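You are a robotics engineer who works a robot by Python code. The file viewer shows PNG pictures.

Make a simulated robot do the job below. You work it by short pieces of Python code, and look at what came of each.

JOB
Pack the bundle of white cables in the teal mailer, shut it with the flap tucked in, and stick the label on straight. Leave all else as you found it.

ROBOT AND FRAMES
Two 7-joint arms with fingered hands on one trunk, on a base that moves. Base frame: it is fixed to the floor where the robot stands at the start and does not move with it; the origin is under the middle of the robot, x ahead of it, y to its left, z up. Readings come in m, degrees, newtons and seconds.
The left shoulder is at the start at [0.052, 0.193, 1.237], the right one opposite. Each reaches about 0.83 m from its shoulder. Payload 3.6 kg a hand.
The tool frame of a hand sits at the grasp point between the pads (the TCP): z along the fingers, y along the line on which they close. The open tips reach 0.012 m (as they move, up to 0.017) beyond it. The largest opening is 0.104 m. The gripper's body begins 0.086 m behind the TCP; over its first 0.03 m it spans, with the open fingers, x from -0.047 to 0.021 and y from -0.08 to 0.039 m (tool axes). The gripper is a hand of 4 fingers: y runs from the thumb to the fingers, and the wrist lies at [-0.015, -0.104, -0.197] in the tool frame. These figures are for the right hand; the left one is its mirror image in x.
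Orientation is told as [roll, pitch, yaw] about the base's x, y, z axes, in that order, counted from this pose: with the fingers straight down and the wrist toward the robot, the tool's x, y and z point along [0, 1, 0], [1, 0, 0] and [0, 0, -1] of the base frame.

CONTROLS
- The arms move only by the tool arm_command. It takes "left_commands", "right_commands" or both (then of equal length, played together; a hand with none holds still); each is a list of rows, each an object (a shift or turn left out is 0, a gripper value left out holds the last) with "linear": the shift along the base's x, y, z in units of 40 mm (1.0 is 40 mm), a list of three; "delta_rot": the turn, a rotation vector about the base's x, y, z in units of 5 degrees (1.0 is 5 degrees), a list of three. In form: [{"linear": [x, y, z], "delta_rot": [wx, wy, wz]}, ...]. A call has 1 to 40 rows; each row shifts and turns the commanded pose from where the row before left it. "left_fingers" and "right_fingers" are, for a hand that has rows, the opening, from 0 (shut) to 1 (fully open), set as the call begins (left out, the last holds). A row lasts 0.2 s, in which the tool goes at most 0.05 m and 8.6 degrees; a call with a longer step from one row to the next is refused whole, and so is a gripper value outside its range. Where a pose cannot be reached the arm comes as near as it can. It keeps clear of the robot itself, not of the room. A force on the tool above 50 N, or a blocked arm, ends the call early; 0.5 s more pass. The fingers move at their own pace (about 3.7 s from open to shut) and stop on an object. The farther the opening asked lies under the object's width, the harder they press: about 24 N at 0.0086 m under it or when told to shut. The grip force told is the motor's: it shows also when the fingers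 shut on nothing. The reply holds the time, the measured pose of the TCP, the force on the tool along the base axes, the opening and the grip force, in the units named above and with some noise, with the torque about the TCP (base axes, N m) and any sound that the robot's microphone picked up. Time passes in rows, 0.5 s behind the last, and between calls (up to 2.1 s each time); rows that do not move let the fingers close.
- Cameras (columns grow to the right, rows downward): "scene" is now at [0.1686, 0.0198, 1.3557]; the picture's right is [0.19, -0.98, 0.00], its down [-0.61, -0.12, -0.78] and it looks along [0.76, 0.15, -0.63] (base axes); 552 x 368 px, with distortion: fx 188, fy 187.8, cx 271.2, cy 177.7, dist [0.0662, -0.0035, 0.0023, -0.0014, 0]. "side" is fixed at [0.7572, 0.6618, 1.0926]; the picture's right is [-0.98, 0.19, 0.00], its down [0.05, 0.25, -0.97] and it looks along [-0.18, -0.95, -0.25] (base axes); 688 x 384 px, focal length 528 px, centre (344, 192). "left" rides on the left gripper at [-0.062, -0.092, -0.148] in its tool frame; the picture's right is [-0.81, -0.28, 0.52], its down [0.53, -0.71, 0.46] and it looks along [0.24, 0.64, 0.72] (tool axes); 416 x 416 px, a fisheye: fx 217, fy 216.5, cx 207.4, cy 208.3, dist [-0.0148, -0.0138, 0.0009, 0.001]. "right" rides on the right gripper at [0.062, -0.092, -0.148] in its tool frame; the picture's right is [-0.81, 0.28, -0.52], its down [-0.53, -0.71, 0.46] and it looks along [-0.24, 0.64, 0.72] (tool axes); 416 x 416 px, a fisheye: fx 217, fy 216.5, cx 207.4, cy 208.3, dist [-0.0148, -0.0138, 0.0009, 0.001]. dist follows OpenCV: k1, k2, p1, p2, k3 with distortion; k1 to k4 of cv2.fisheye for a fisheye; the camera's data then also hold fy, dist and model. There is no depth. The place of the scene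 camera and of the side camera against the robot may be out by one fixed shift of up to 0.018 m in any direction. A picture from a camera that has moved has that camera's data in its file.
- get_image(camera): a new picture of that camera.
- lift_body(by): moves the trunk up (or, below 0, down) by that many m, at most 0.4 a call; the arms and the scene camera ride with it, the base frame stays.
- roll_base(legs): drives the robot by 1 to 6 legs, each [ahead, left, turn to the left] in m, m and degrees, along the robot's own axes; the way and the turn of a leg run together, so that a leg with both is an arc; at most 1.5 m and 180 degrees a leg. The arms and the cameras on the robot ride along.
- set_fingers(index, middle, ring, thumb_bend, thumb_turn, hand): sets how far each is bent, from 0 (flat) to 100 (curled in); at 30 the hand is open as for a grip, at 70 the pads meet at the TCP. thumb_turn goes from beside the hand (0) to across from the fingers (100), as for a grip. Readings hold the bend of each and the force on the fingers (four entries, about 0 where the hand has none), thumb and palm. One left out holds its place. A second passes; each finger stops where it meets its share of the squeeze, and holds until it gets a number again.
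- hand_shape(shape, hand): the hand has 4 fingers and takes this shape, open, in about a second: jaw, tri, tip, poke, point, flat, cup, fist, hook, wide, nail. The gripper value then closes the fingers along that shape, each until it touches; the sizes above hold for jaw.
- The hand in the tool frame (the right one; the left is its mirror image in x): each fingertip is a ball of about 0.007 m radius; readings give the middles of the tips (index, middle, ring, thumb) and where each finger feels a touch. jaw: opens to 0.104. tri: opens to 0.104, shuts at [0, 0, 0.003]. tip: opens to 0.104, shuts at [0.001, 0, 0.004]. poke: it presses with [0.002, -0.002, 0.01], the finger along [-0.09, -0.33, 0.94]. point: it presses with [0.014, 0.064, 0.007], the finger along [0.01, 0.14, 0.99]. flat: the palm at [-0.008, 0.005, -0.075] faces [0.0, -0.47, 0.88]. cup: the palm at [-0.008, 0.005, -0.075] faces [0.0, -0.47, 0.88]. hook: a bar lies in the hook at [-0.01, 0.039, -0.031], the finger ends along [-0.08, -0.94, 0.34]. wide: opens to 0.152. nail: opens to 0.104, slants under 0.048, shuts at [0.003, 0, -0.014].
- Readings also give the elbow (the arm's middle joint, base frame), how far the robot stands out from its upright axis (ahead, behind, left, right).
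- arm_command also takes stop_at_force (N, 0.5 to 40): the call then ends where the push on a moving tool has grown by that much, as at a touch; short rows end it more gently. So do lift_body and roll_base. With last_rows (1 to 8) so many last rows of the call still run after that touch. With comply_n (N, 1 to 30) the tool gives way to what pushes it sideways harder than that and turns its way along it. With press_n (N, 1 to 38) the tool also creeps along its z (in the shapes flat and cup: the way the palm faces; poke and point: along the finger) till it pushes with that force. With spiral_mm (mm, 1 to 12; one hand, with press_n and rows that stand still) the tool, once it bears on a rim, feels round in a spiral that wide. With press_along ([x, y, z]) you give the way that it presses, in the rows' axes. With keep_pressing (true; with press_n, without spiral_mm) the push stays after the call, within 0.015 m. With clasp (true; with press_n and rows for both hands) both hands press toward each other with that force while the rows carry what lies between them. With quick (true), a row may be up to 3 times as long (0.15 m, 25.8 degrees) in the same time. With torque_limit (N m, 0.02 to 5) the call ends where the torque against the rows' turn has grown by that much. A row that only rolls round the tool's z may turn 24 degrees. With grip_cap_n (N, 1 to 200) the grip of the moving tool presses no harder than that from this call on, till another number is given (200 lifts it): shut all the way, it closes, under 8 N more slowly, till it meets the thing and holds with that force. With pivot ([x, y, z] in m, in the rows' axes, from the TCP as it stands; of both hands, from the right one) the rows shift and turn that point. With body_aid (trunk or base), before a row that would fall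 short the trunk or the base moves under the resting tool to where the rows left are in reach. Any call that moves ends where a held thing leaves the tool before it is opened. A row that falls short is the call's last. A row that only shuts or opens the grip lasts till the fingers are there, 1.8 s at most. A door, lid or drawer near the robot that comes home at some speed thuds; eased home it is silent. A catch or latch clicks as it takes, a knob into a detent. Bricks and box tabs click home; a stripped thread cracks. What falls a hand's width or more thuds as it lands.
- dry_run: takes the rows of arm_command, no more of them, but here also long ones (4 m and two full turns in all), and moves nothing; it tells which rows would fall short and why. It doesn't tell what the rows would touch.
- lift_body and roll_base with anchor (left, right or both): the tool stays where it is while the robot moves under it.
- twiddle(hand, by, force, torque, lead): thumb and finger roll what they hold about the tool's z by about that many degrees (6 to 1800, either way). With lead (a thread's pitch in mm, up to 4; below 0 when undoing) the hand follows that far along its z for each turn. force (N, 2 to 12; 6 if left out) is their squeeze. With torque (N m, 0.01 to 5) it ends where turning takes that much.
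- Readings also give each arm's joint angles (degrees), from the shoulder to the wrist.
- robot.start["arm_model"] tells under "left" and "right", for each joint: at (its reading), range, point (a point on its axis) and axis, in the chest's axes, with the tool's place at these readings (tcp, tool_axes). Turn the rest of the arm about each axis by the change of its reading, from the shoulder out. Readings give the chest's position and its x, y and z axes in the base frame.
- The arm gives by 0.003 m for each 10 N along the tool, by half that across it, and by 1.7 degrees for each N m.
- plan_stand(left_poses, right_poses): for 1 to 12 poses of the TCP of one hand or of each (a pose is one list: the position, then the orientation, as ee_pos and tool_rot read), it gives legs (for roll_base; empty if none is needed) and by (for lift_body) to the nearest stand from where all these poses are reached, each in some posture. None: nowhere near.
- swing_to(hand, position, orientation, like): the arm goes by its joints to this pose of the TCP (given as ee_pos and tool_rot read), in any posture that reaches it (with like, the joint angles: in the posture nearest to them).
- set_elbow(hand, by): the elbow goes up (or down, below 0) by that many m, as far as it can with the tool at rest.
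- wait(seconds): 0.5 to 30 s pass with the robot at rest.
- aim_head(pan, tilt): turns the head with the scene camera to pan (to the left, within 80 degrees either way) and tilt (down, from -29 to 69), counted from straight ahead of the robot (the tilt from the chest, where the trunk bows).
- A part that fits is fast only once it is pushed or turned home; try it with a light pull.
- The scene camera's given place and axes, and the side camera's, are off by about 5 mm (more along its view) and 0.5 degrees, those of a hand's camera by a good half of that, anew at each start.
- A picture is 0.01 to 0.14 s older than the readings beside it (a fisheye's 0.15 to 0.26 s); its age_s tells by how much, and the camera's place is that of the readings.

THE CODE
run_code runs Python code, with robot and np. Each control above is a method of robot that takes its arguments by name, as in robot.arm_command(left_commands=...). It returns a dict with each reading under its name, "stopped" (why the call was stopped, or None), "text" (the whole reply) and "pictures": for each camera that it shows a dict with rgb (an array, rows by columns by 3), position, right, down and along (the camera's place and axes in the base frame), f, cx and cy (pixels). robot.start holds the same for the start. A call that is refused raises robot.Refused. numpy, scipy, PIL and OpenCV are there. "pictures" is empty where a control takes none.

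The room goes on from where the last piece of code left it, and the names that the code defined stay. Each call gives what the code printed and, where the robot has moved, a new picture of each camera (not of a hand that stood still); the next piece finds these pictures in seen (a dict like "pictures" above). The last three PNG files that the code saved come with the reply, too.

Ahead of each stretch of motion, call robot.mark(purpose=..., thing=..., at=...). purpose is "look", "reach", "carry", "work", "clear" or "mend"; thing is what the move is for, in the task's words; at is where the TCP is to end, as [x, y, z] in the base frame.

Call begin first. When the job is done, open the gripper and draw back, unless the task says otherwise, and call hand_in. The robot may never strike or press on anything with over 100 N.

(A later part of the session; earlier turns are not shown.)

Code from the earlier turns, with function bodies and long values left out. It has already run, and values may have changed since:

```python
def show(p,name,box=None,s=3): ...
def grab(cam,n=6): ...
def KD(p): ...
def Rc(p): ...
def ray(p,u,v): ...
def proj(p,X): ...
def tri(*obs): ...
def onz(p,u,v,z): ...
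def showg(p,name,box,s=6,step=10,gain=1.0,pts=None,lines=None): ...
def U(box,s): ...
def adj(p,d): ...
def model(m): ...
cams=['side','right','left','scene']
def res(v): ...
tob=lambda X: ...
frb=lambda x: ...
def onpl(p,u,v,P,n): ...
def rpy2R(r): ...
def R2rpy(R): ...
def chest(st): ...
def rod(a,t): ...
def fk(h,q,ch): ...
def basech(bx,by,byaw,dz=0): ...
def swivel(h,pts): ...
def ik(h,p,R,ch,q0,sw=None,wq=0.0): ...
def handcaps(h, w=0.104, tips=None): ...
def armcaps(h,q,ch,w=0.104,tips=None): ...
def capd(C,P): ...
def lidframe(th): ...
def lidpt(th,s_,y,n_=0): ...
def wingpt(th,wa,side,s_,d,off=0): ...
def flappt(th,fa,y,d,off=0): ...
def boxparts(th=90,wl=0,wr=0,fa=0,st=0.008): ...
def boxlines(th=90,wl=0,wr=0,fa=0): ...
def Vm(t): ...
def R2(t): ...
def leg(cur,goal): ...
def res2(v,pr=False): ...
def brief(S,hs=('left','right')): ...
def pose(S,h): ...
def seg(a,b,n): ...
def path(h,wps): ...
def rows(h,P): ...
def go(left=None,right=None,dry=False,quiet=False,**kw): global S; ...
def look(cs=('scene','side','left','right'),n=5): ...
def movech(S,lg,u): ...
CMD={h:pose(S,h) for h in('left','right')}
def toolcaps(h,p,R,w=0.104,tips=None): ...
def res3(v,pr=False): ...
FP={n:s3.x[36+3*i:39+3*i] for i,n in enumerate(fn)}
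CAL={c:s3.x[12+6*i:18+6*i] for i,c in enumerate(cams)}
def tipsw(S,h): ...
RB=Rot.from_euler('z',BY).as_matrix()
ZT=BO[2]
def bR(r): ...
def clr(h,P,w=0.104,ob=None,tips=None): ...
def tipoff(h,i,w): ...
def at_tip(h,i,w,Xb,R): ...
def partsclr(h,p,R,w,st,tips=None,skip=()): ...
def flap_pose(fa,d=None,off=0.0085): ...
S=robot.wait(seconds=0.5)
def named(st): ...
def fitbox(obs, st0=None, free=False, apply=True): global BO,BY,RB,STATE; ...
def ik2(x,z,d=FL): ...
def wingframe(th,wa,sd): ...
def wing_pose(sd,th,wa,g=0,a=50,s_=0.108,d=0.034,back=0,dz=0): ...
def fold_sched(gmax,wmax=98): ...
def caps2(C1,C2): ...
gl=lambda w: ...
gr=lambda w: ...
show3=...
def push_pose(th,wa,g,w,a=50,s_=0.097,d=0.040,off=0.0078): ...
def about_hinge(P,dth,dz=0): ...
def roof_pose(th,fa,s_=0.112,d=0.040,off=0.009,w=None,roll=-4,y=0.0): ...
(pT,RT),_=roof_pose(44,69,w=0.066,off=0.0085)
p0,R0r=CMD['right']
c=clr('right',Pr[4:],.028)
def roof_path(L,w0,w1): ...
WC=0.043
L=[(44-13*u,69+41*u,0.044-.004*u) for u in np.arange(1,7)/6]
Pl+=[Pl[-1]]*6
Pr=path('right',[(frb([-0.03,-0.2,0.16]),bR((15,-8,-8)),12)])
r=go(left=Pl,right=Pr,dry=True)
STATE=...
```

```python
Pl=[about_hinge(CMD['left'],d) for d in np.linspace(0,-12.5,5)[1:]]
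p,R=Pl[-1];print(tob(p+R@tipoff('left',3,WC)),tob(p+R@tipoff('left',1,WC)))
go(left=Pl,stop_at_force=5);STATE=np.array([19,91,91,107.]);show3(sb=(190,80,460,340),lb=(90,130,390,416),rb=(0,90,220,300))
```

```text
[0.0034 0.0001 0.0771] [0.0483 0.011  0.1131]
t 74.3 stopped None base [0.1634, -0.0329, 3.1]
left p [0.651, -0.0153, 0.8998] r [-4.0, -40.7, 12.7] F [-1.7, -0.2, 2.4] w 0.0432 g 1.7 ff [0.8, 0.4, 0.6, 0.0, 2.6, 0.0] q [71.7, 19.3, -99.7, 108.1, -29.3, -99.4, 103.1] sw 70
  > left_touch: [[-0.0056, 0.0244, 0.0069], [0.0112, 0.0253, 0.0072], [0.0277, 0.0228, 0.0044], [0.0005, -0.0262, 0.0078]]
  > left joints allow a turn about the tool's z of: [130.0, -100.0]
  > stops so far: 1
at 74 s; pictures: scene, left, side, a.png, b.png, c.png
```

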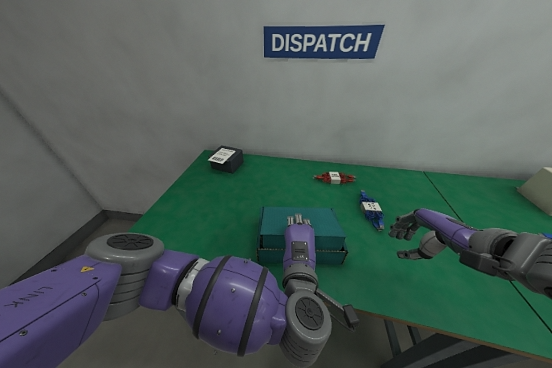

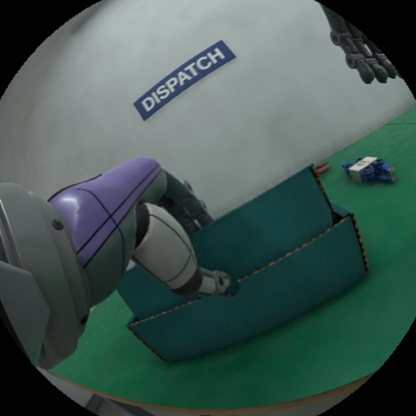

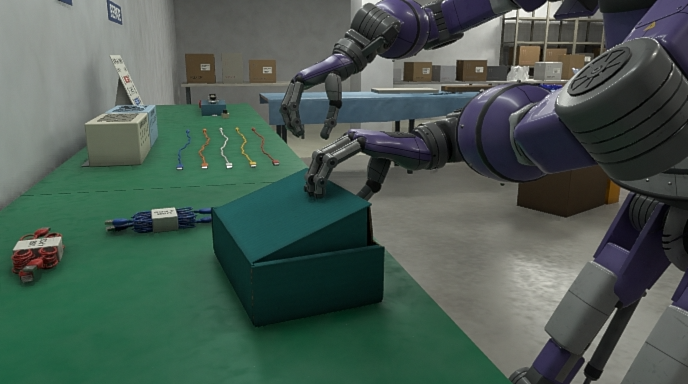

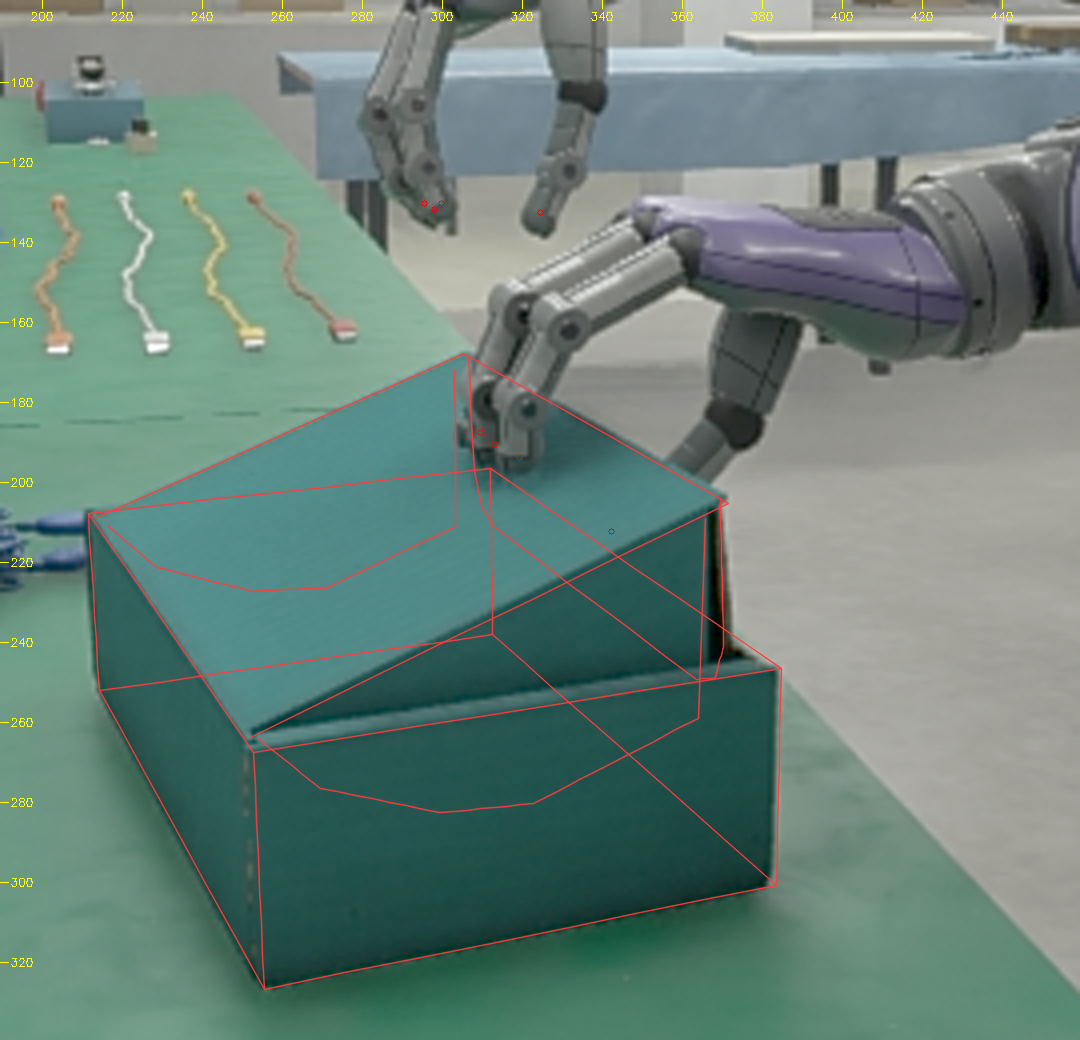

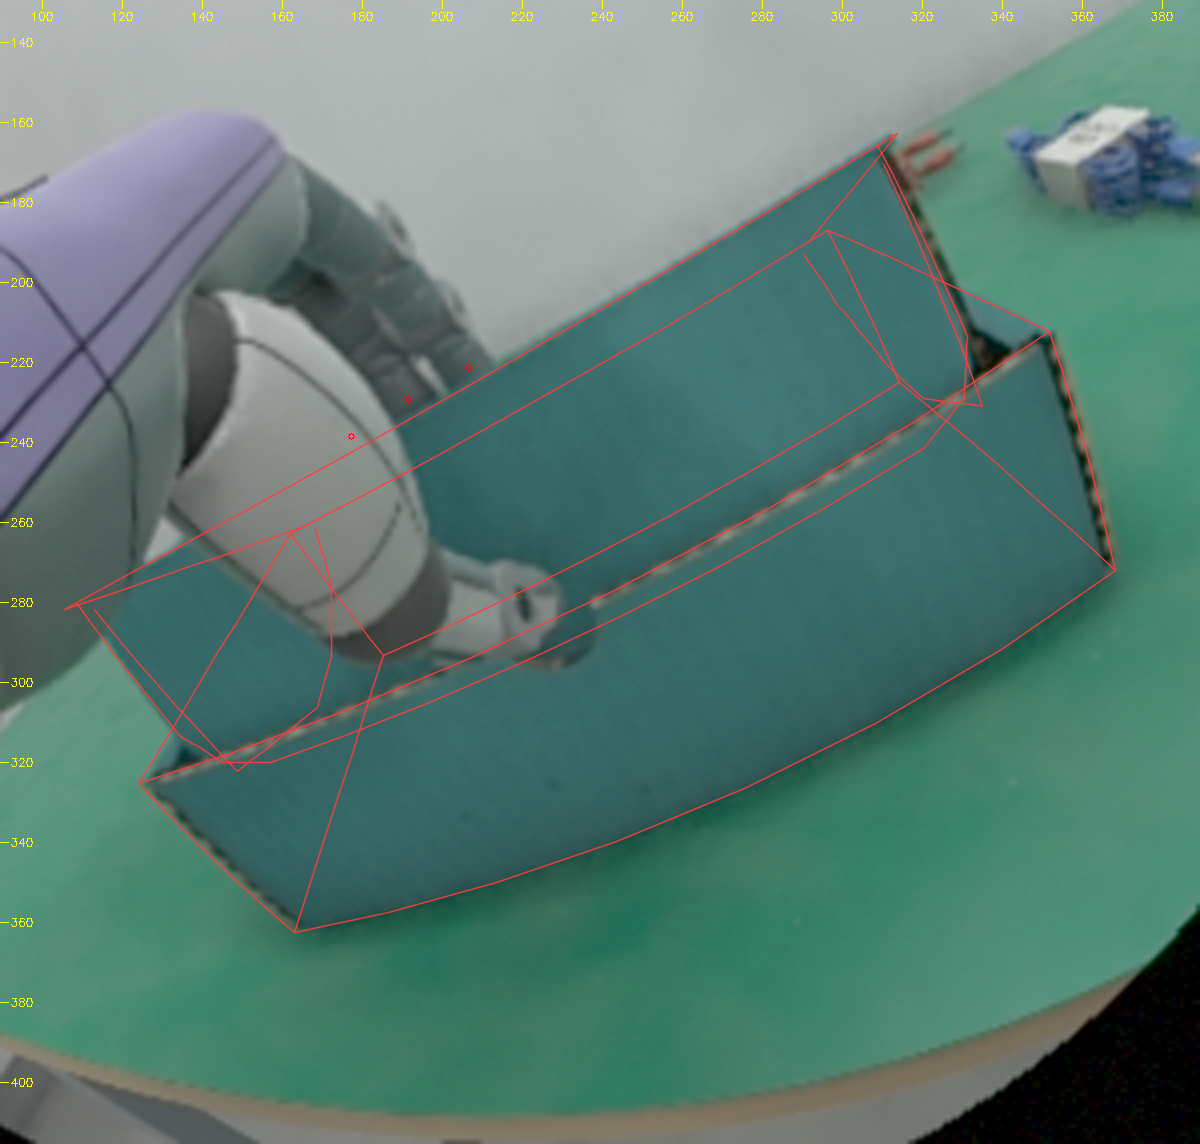

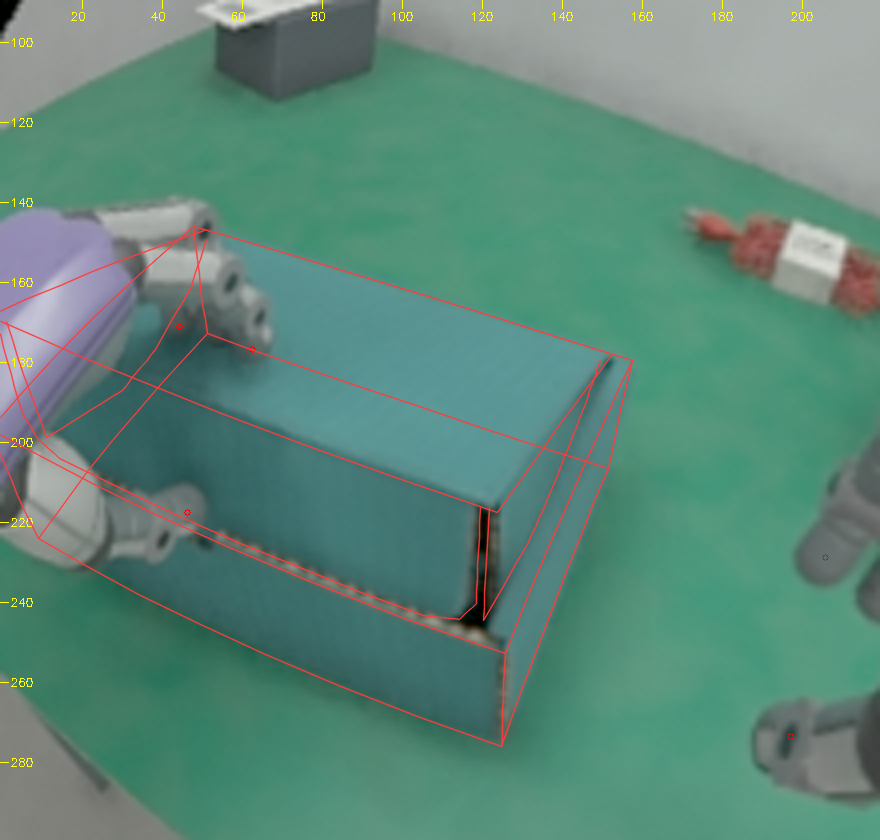

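```python
def press_pose(th,pitch,w,s_=0.114): return at_tip('left',1,w,lidpt(th,s_,0.011,-0.0085),bR((-4,pitch,0)))
P1=[press_pose(t,p,WC,s_) for t,p,s_ in[(18,-33,.1135),(16.5,-25.5,.113),(14.5,-20,.112)]]
WP=0.064
P2=[press_pose(t,-18,min(WP,WC+.0056*(i+1)),.112) for i,t in enumerate([13,11.5,9.5,7.5,5,2.5,0.5,-1,-2.5])]
print([tob(p+R@tipoff('left',3,WC)) for p,R in P1],tob(P2[-1][0]+P2[-1][1]@tipoff('left',3,WP)))
robot.mark(purpose='work',thing='lid of the teal mailer',at=P2[-3][0].tolist())
go(left=P1)
go(left=P2,left_fingers=WP/.104,stop_at_force=10);print(tob(tipsw(S,'left')))
STATE=np.array([0,91,91,90.]);show3(sb=(190,80,460,340),lb=(90,130,390,416),rb=(0,90,220,300),lines=False)
```

```text
[array([-0.0011,  0.0001,  0.0826]), array([-0.0051,  0.0001,  0.0864]), array([-0.0074,  0.0001,  0.0876])] [-0.0339  0.0001  0.0504]
t 75.9 stopped stopped in row 3 (left hand): the held thing left the tool; the commanded pose is now the measured one base [0.1634, -0.0329, 3.1]
left p [0.6484, -0.0157, 0.9024] r [-4.1, -20.0, 12.7] F [2.4, 0.0, 2.5] w 0.0426 g 0.0 ff [0.0, 2.7, 0.0, 0.0, 0.0, 0.1] q [74.8, 21.5, -88.5, 113.0, -3.2, -96.2, 96.2] sw 68
  > left_touch: [-, [0.0163, 0.028, 0.0125], -, -]
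  > left joints allow a turn about the tool's z of: [100.0, -30.0]
  > stops so far: 1
  > stopped in row 3 (left hand): the held thing left the tool; the commanded pose is now the measured one
t 78.0 stopped None base [0.1634, -0.0329, 3.1]
left p [0.6325, -0.0187, 0.8674] r [-4.2, -18.3, 12.7] F [0.5, 0.6, 4.8] w 0.0643 g 0.0 ff [0.0, 5.5, 0.0, 0.0, 0.0, 0.1] q [70.9, 20.9, -89.9, 110.6, -5.8, -94.3, 97.9] sw 66
  > left_touch: [-, [0.0152, 0.0381, 0.0126], -, -]
  > left joints allow a turn about the tool's z of: [110.0, -70.0]
  > stops so far: 1
[[ 0.041  -0.006   0.0751]
 [ 0.0404  0.0119  0.0736]
 [ 0.0421  0.0293  0.076 ]
 [-0.0333  0.001   0.0508]]
at 78 s; pictures: scene, left, side, a.png, b.png, c.png
```

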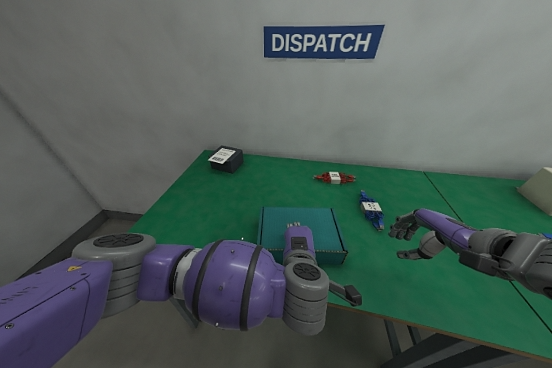

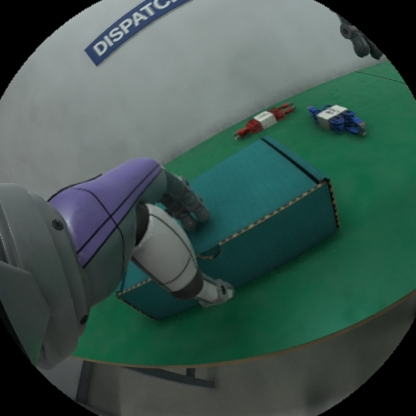

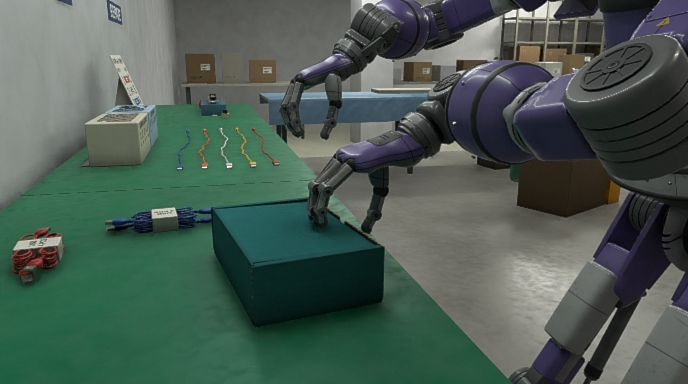

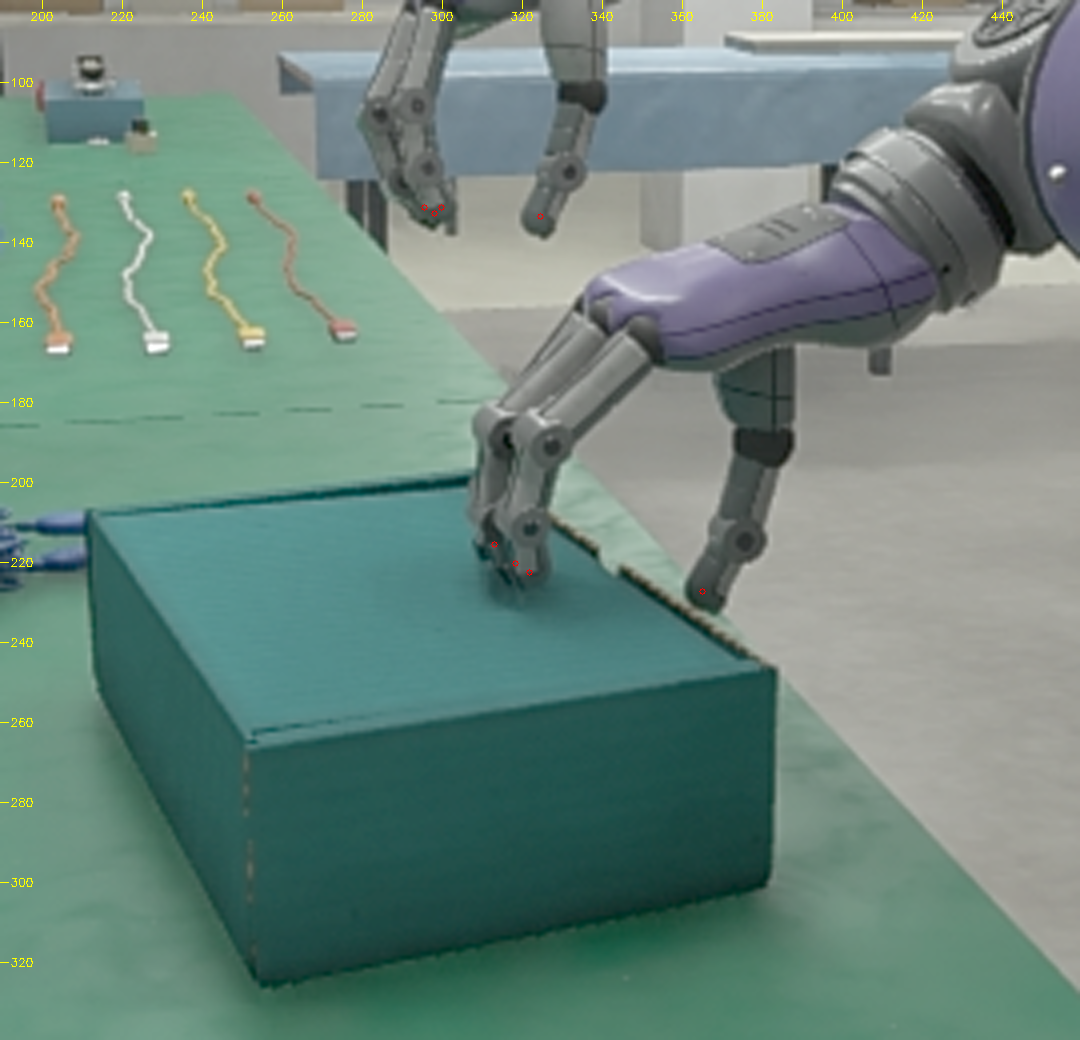

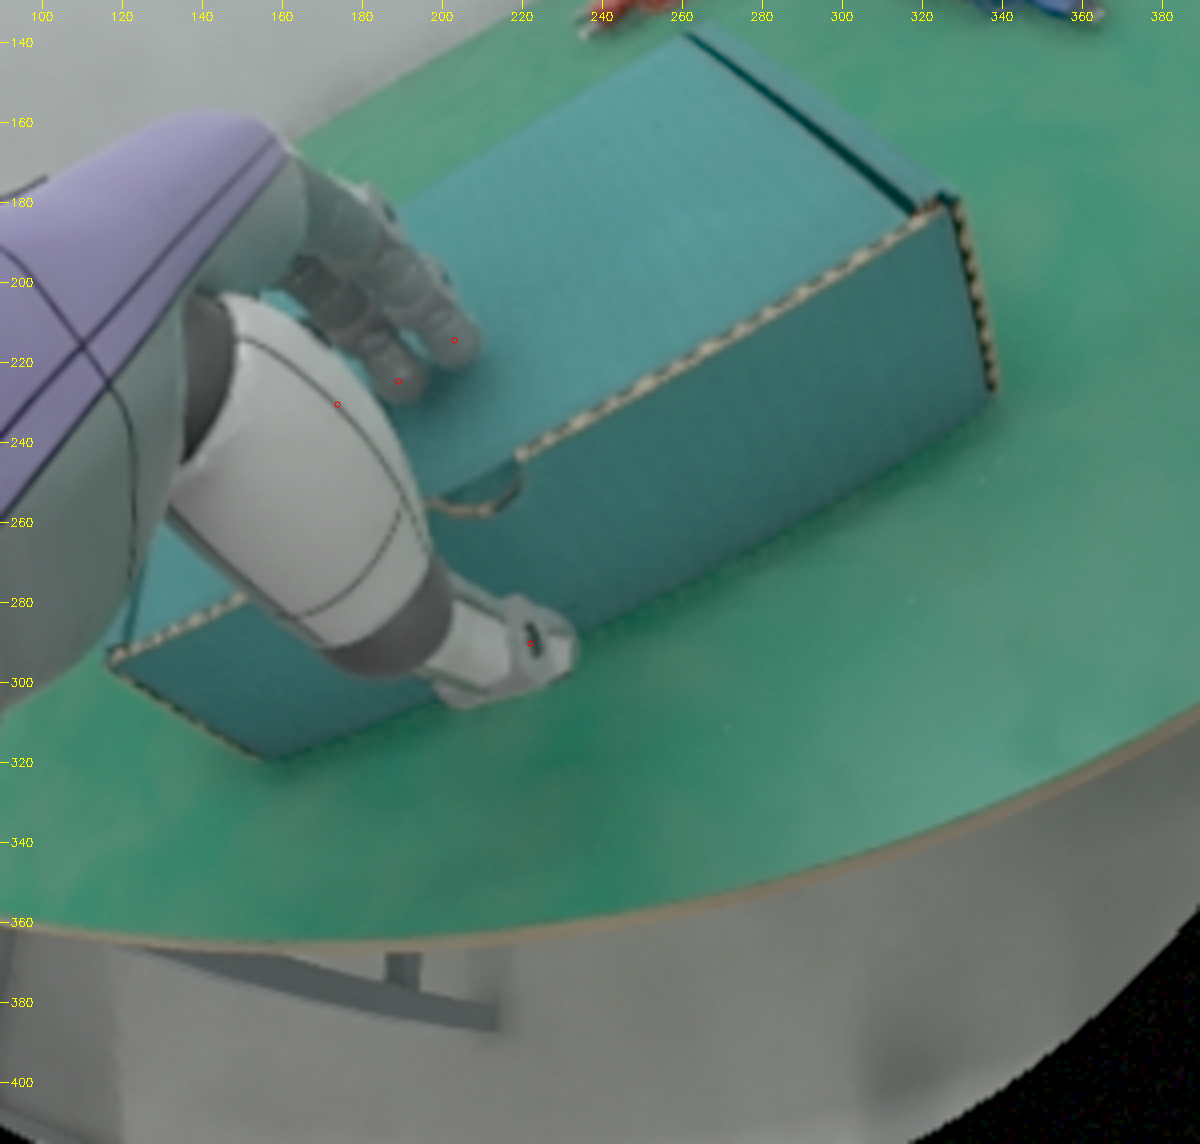

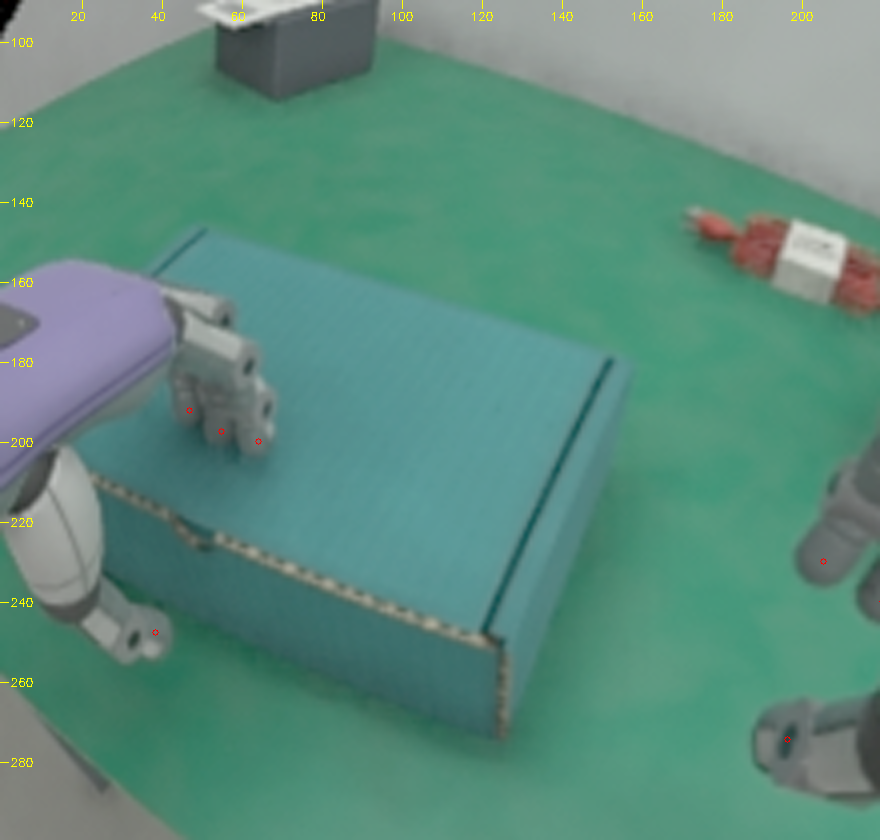

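```python
LN=(FP['NL']+FP['NR'])/2;LF=(FP['FL']+FP['FR'])/2;lyaw=np.degrees(np.arctan2(*(LF-LN)[[1,0]]));print(LN,LF,lyaw)
RLb=rpy2R((0,-61,lyaw));GL=LN+np.r_[R2(np.radians(lyaw))@[0.012,0],0.001]
for base in[(0.28,0.15,3.1),(0.29,0.18,3.1),(0.30,0.15,0)]:
    c2=basech(*base);q,e=ik('left',GL,RLb,c2,np.array(S['left_joint angles']),55);print(base,q.round(0),round(e,1),min((min(a[2],b[2])-r-ZT,n) for a,b,r,n in armcaps('left',q,c2,.025)))
p0,R0l=CMD['left']
Pl=path('left',[(p0+[0,0,.012],None,2),(p0+[0,.01,.05],None,2),([0.68,0.13,0.93],rpy2R((-2,-42,3)),4),([0.75,0.21,0.905],rpy2R((0,-58,lyaw)),4)])
OB=np.vstack(list(boxparts(*STATE,st=.005).values()));c=clr('left',Pl[2:],.05);print(c)
r=go(left=Pl,dry=True)
if min(c)[0]>0.01 and 'every row is in reach' in r['text']:
    robot.mark(purpose='clear',thing='lid of the teal mailer',at=Pl[1][0].tolist())
    go(left=Pl[:2]);B=look(('side','right'));showg(B['side'],'a.png',(190,150,420,340),5,20,1.8);showg(B['right'],'c.png',(0,90,220,300),5,20,1.8)
```

```text
[0.9563 0.4012 0.8722] [1.0707 0.3858 0.8756] -7.684646122674576
(0.28, 0.15, 3.1) [  58.   28.  -55.   50. -118.  -34.  170.] 0.5 (np.float64(0.02653763690689115), 'wr')
(0.29, 0.18, 3.1) [  52.   25.  -46.   56. -121.  -30.  164.] 0.0 (np.float64(0.02604288924939191), 'wr')
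(0.3, 0.15, 0) [  46.   30.  -37.   61. -128.  -28.  169.] 0.0 (np.float64(0.026043062262269268), 'wr')
[(0.0222, 'tt'), (0.034, 'tt'), (0.0262, 'tt'), (0.0258, 'tt'), (0.0265, 'tt'), (0.0323, 'tt'), (0.0365, 'tt'), (0.0465, 'tt'), (0.0596, 'tt'), (0.0704, 'cam')]
every row is in reach
t 78.9 stopped None base [0.1633, -0.0329, 3.1]
left p [0.6324, -0.0203, 0.8766] r [-4.1, -17.9, 12.7] F [-0.3, 0.5, -0.1] w 0.0643 g 0.1 ff [0.0, 0.0, 0.1, 0.1, 0.0, 0.0] q [72.2, 21.1, -89.8, 112.1, -4.1, -95.5, 97.7] sw 67
  > left joints allow a turn about the tool's z of: [110.0, -70.0]
  > stops so far: 1
at 79 s; pictures: scene, left, side, a.png, c.png
```

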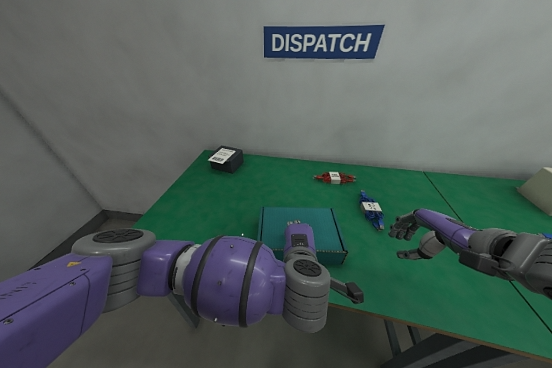

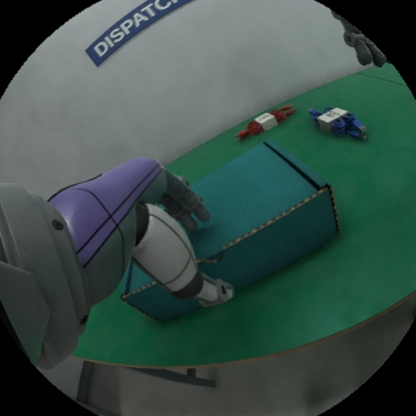

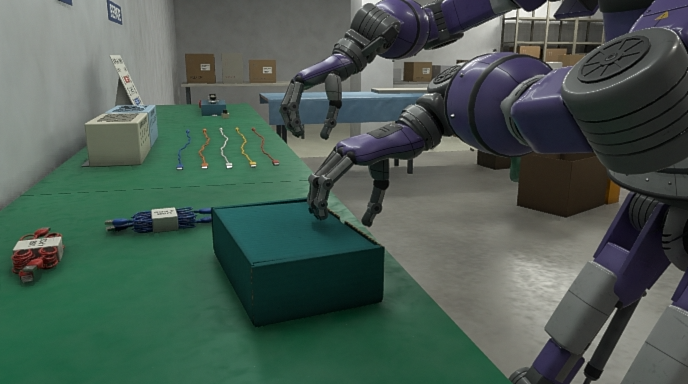

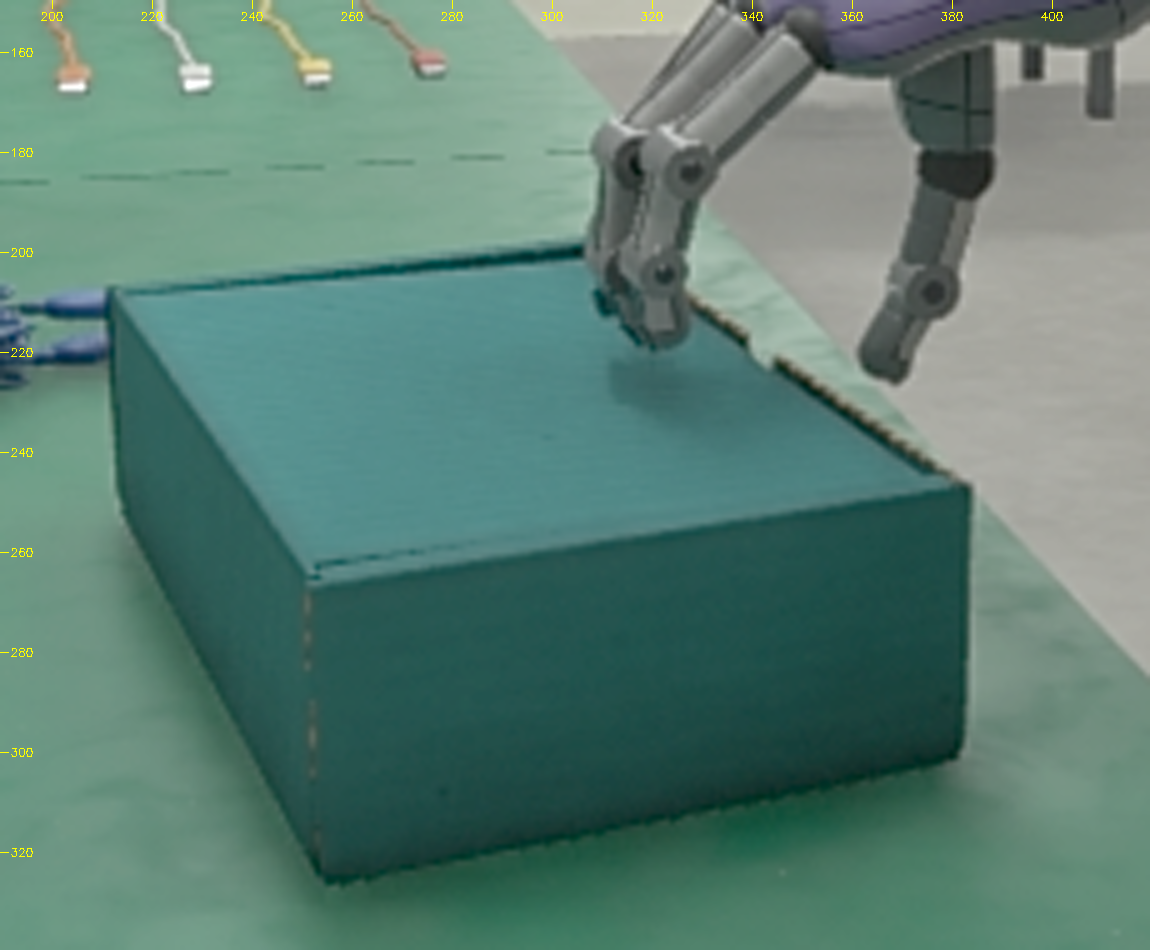

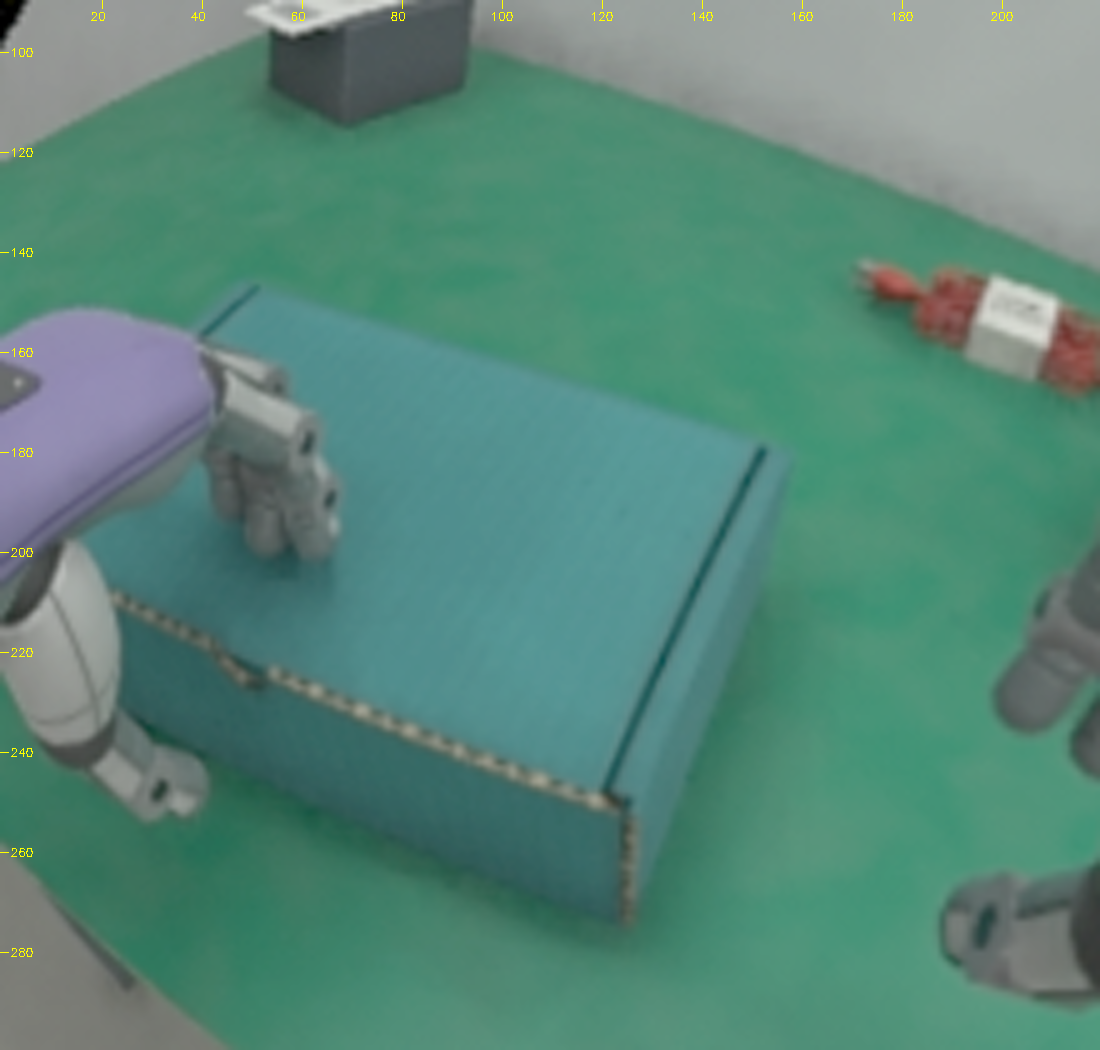

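```python
robot.mark(purpose='reach',thing='label',at=GL.tolist())
go(left=Pl[2:],left_fingers=0.3)
cur=np.array(S['robot x, y, heading']);lg=leg(cur,[0.29,0.165,cur[2]]);mn=9
for u in np.linspace(0,1,9):
    c2=movech(S,lg,u);c=[capd(armcaps(h,S[h+'_joint angles'],c2,.03),OB) for h in('left','right')];mn=min(mn,min(c)[0])
low=min(min(a[2],b[2])-r-ZT for a,b,r,n in armcaps('left',S['left_joint angles'],c2,.03));print(lg,mn,low,fk('left',S['left_joint angles'],c2)[0])
if mn>.03 and low>.03:
    S=robot.roll_base(legs=[lg]);brief(S);CMD={h:pose(S,h) for h in('left','right')}
```

```text
t 81.3 stopped None base [0.1634, -0.0329, 3.1]
left p [0.7491, 0.2102, 0.9051] r [0.2, -58.0, -8.2] F [-0.4, -0.2, 0.3] w 0.0296 g 0.0 ff [0.0, 0.0, 0.0, 0.1, 0.0, 0.1] q [72.5, 52.6, -96.9, 90.8, -69.6, -54.0, 141.9] sw 103
  > left joints allow a turn about the tool's z of: [120.0, -310.0]
  > stops so far: 1
[0.13711693955298543, 0.19076402933368478, 0.0] 0.0732 0.0701255943263197 [0.8778 0.4101 0.9058]
t 83.8 stopped None base [0.2881, 0.1611, 3.2]
left p [0.874, 0.4086, 0.9048] r [0.1, -57.9, -8.0] F [0.0, 1.1, 0.6] w 0.0296 g 0.1 ff [0.0, 0.0, 0.0, 0.0, 0.0, 0.0] q [72.4, 52.6, -96.9, 91.0, -69.3, -54.1, 141.6] sw 103
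right p [0.7724, -0.022, 0.9628] r [15.0, -8.3, 4.9] F [-1.2, -0.4, 0.8] w 0.0271 g 0.1 ff [0.0, 0.0, 0.1, 0.0, 0.0, 0.0] q [56.7, 72.3, -50.6, 126.8, 39.8, -49.1, 63.8] sw 84
  > stops so far: 1
at 84 s; pictures: scene, right, left, side
```

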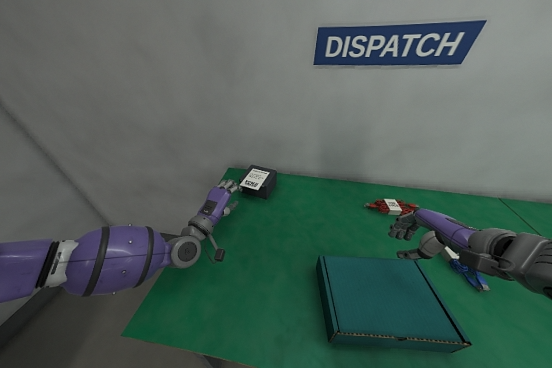

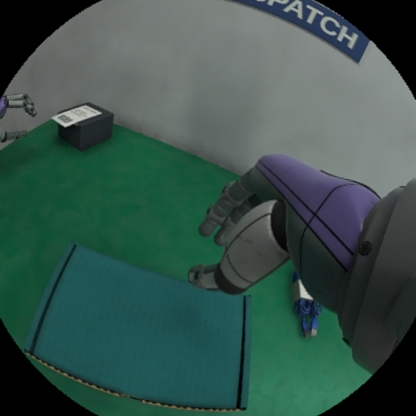

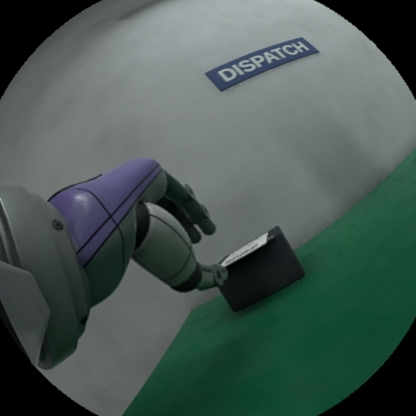

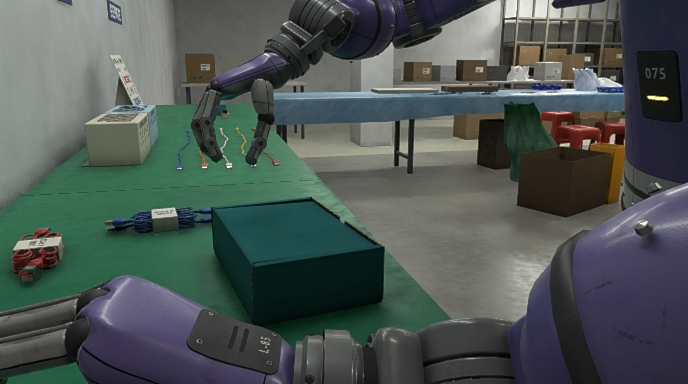

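```python
A10={c:grab(c,8) for c in cams};S10=S;B={c:adj(A10[c],CAL[c]) for c in cams}
LQ=[[FP[k] for k in('NL','NR','FR','FL','NL')]];pts=np.vstack([tipsw(S,'left'),[FP['k1'],FP['k2']]]+[[FP[k]] for k in('NL','NR','FR','FL')])
showg(B['left'],'a.png',(180,200,320,325),9,10,1.9,pts=pts)
showg(B['right'],'b.png',(0,80,125,160),10,10,1.9,pts=pts)
showg(B['scene'],'c.png',(200,155,290,225),13,10,1.9,pts=pts)
```

```text
at 84 s; pictures: a.png, b.png, c.png
```

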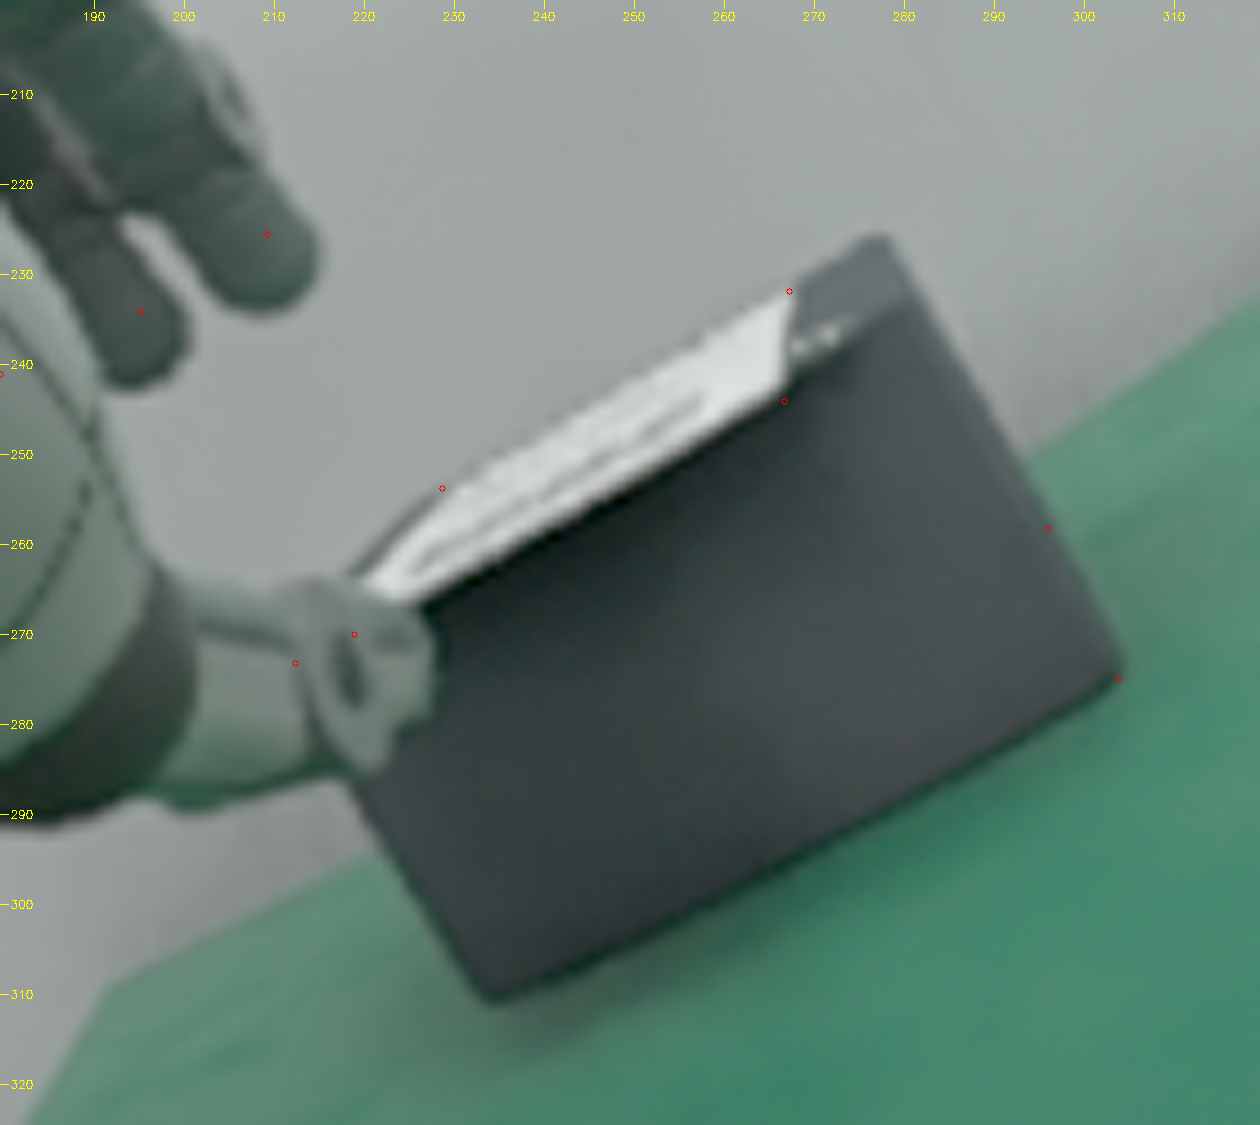

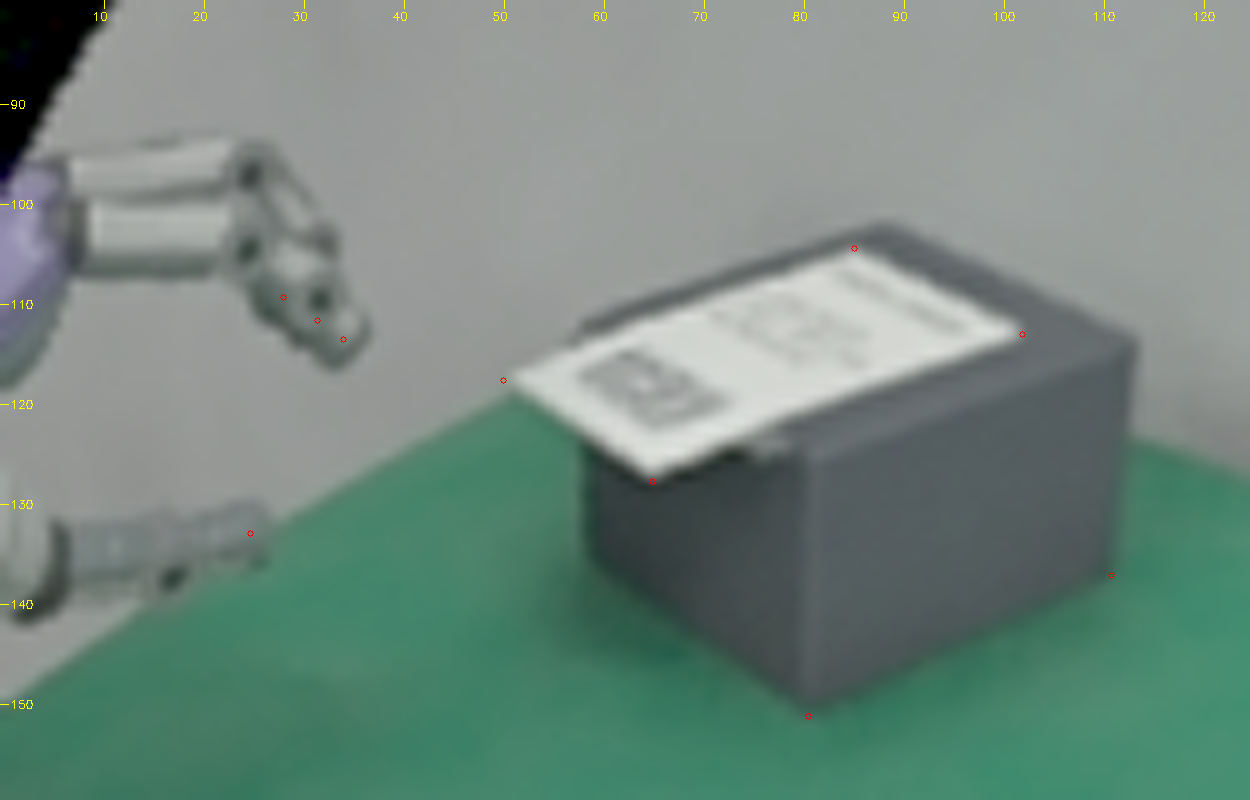

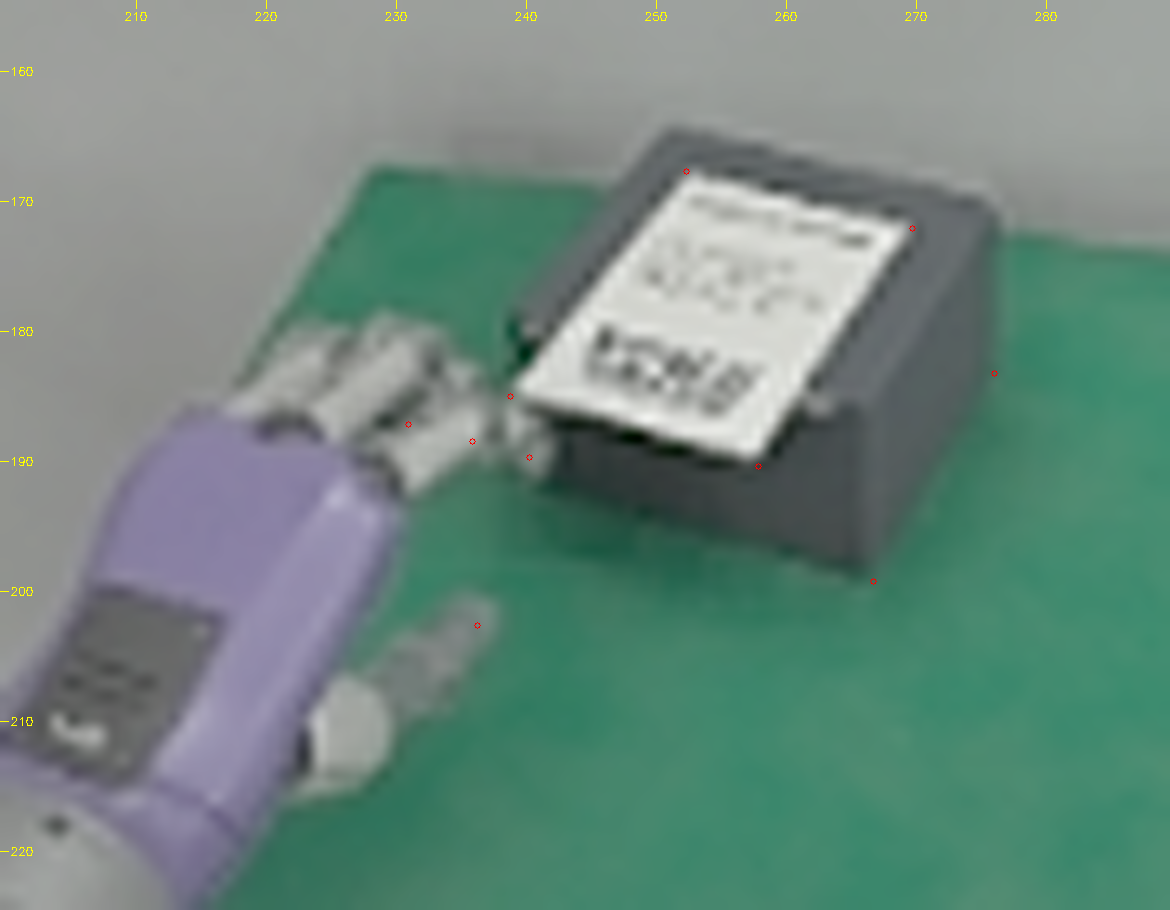

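```python
LX=np.r_[R2(np.radians(lyaw))@[1,0],0];LY=np.cross([0,0,1],LX)
GL=np.r_[LN[:2],0.8765]+LX*0.014-LY*0.004
Pl=path('left',[(GL-LX*0.045+[0,0,.003],RLb,3),(GL,RLb,4)])
r=go(left=Pl+[(GL+[-.02,0,.07],RLb)],dry=True)
if 'every row is in reach' in r['text']:
    go(left=Pl,left_fingers=0.24)
    B=look(n=8);pts=np.vstack([tipsw(S,'left')]+[[FP[k]] for k in('NL','NR','FR','FL')])
    showg(B['left'],'a.png',(160,180,320,325),8,10,1.9,pts=pts);showg(B['right'],'b.png',(10,85,125,165),10,10,1.9,pts=pts);showg(B['scene'],'c.png',(210,155,290,225),13,10,1.9,pts=pts)
```

```text
every row is in reach
t 85.5 stopped None base [0.2884, 0.1615, 3.2]
left p [0.9697, 0.3951, 0.8764] r [0.3, -61.1, -8.0] F [0.1, 0.1, -0.8] w 0.0237 g 0.2 ff [0.0, 0.1, 0.0, 0.0, 0.0, 0.0] q [73.8, 32.8, -95.3, 56.6, -79.4, -49.8, 159.7] sw 99
  > left joints allow a turn about the tool's z of: [130.0, -300.0]
  > stops so far: 1
at 86 s; pictures: scene, left, side, a.png, b.png, c.png
```

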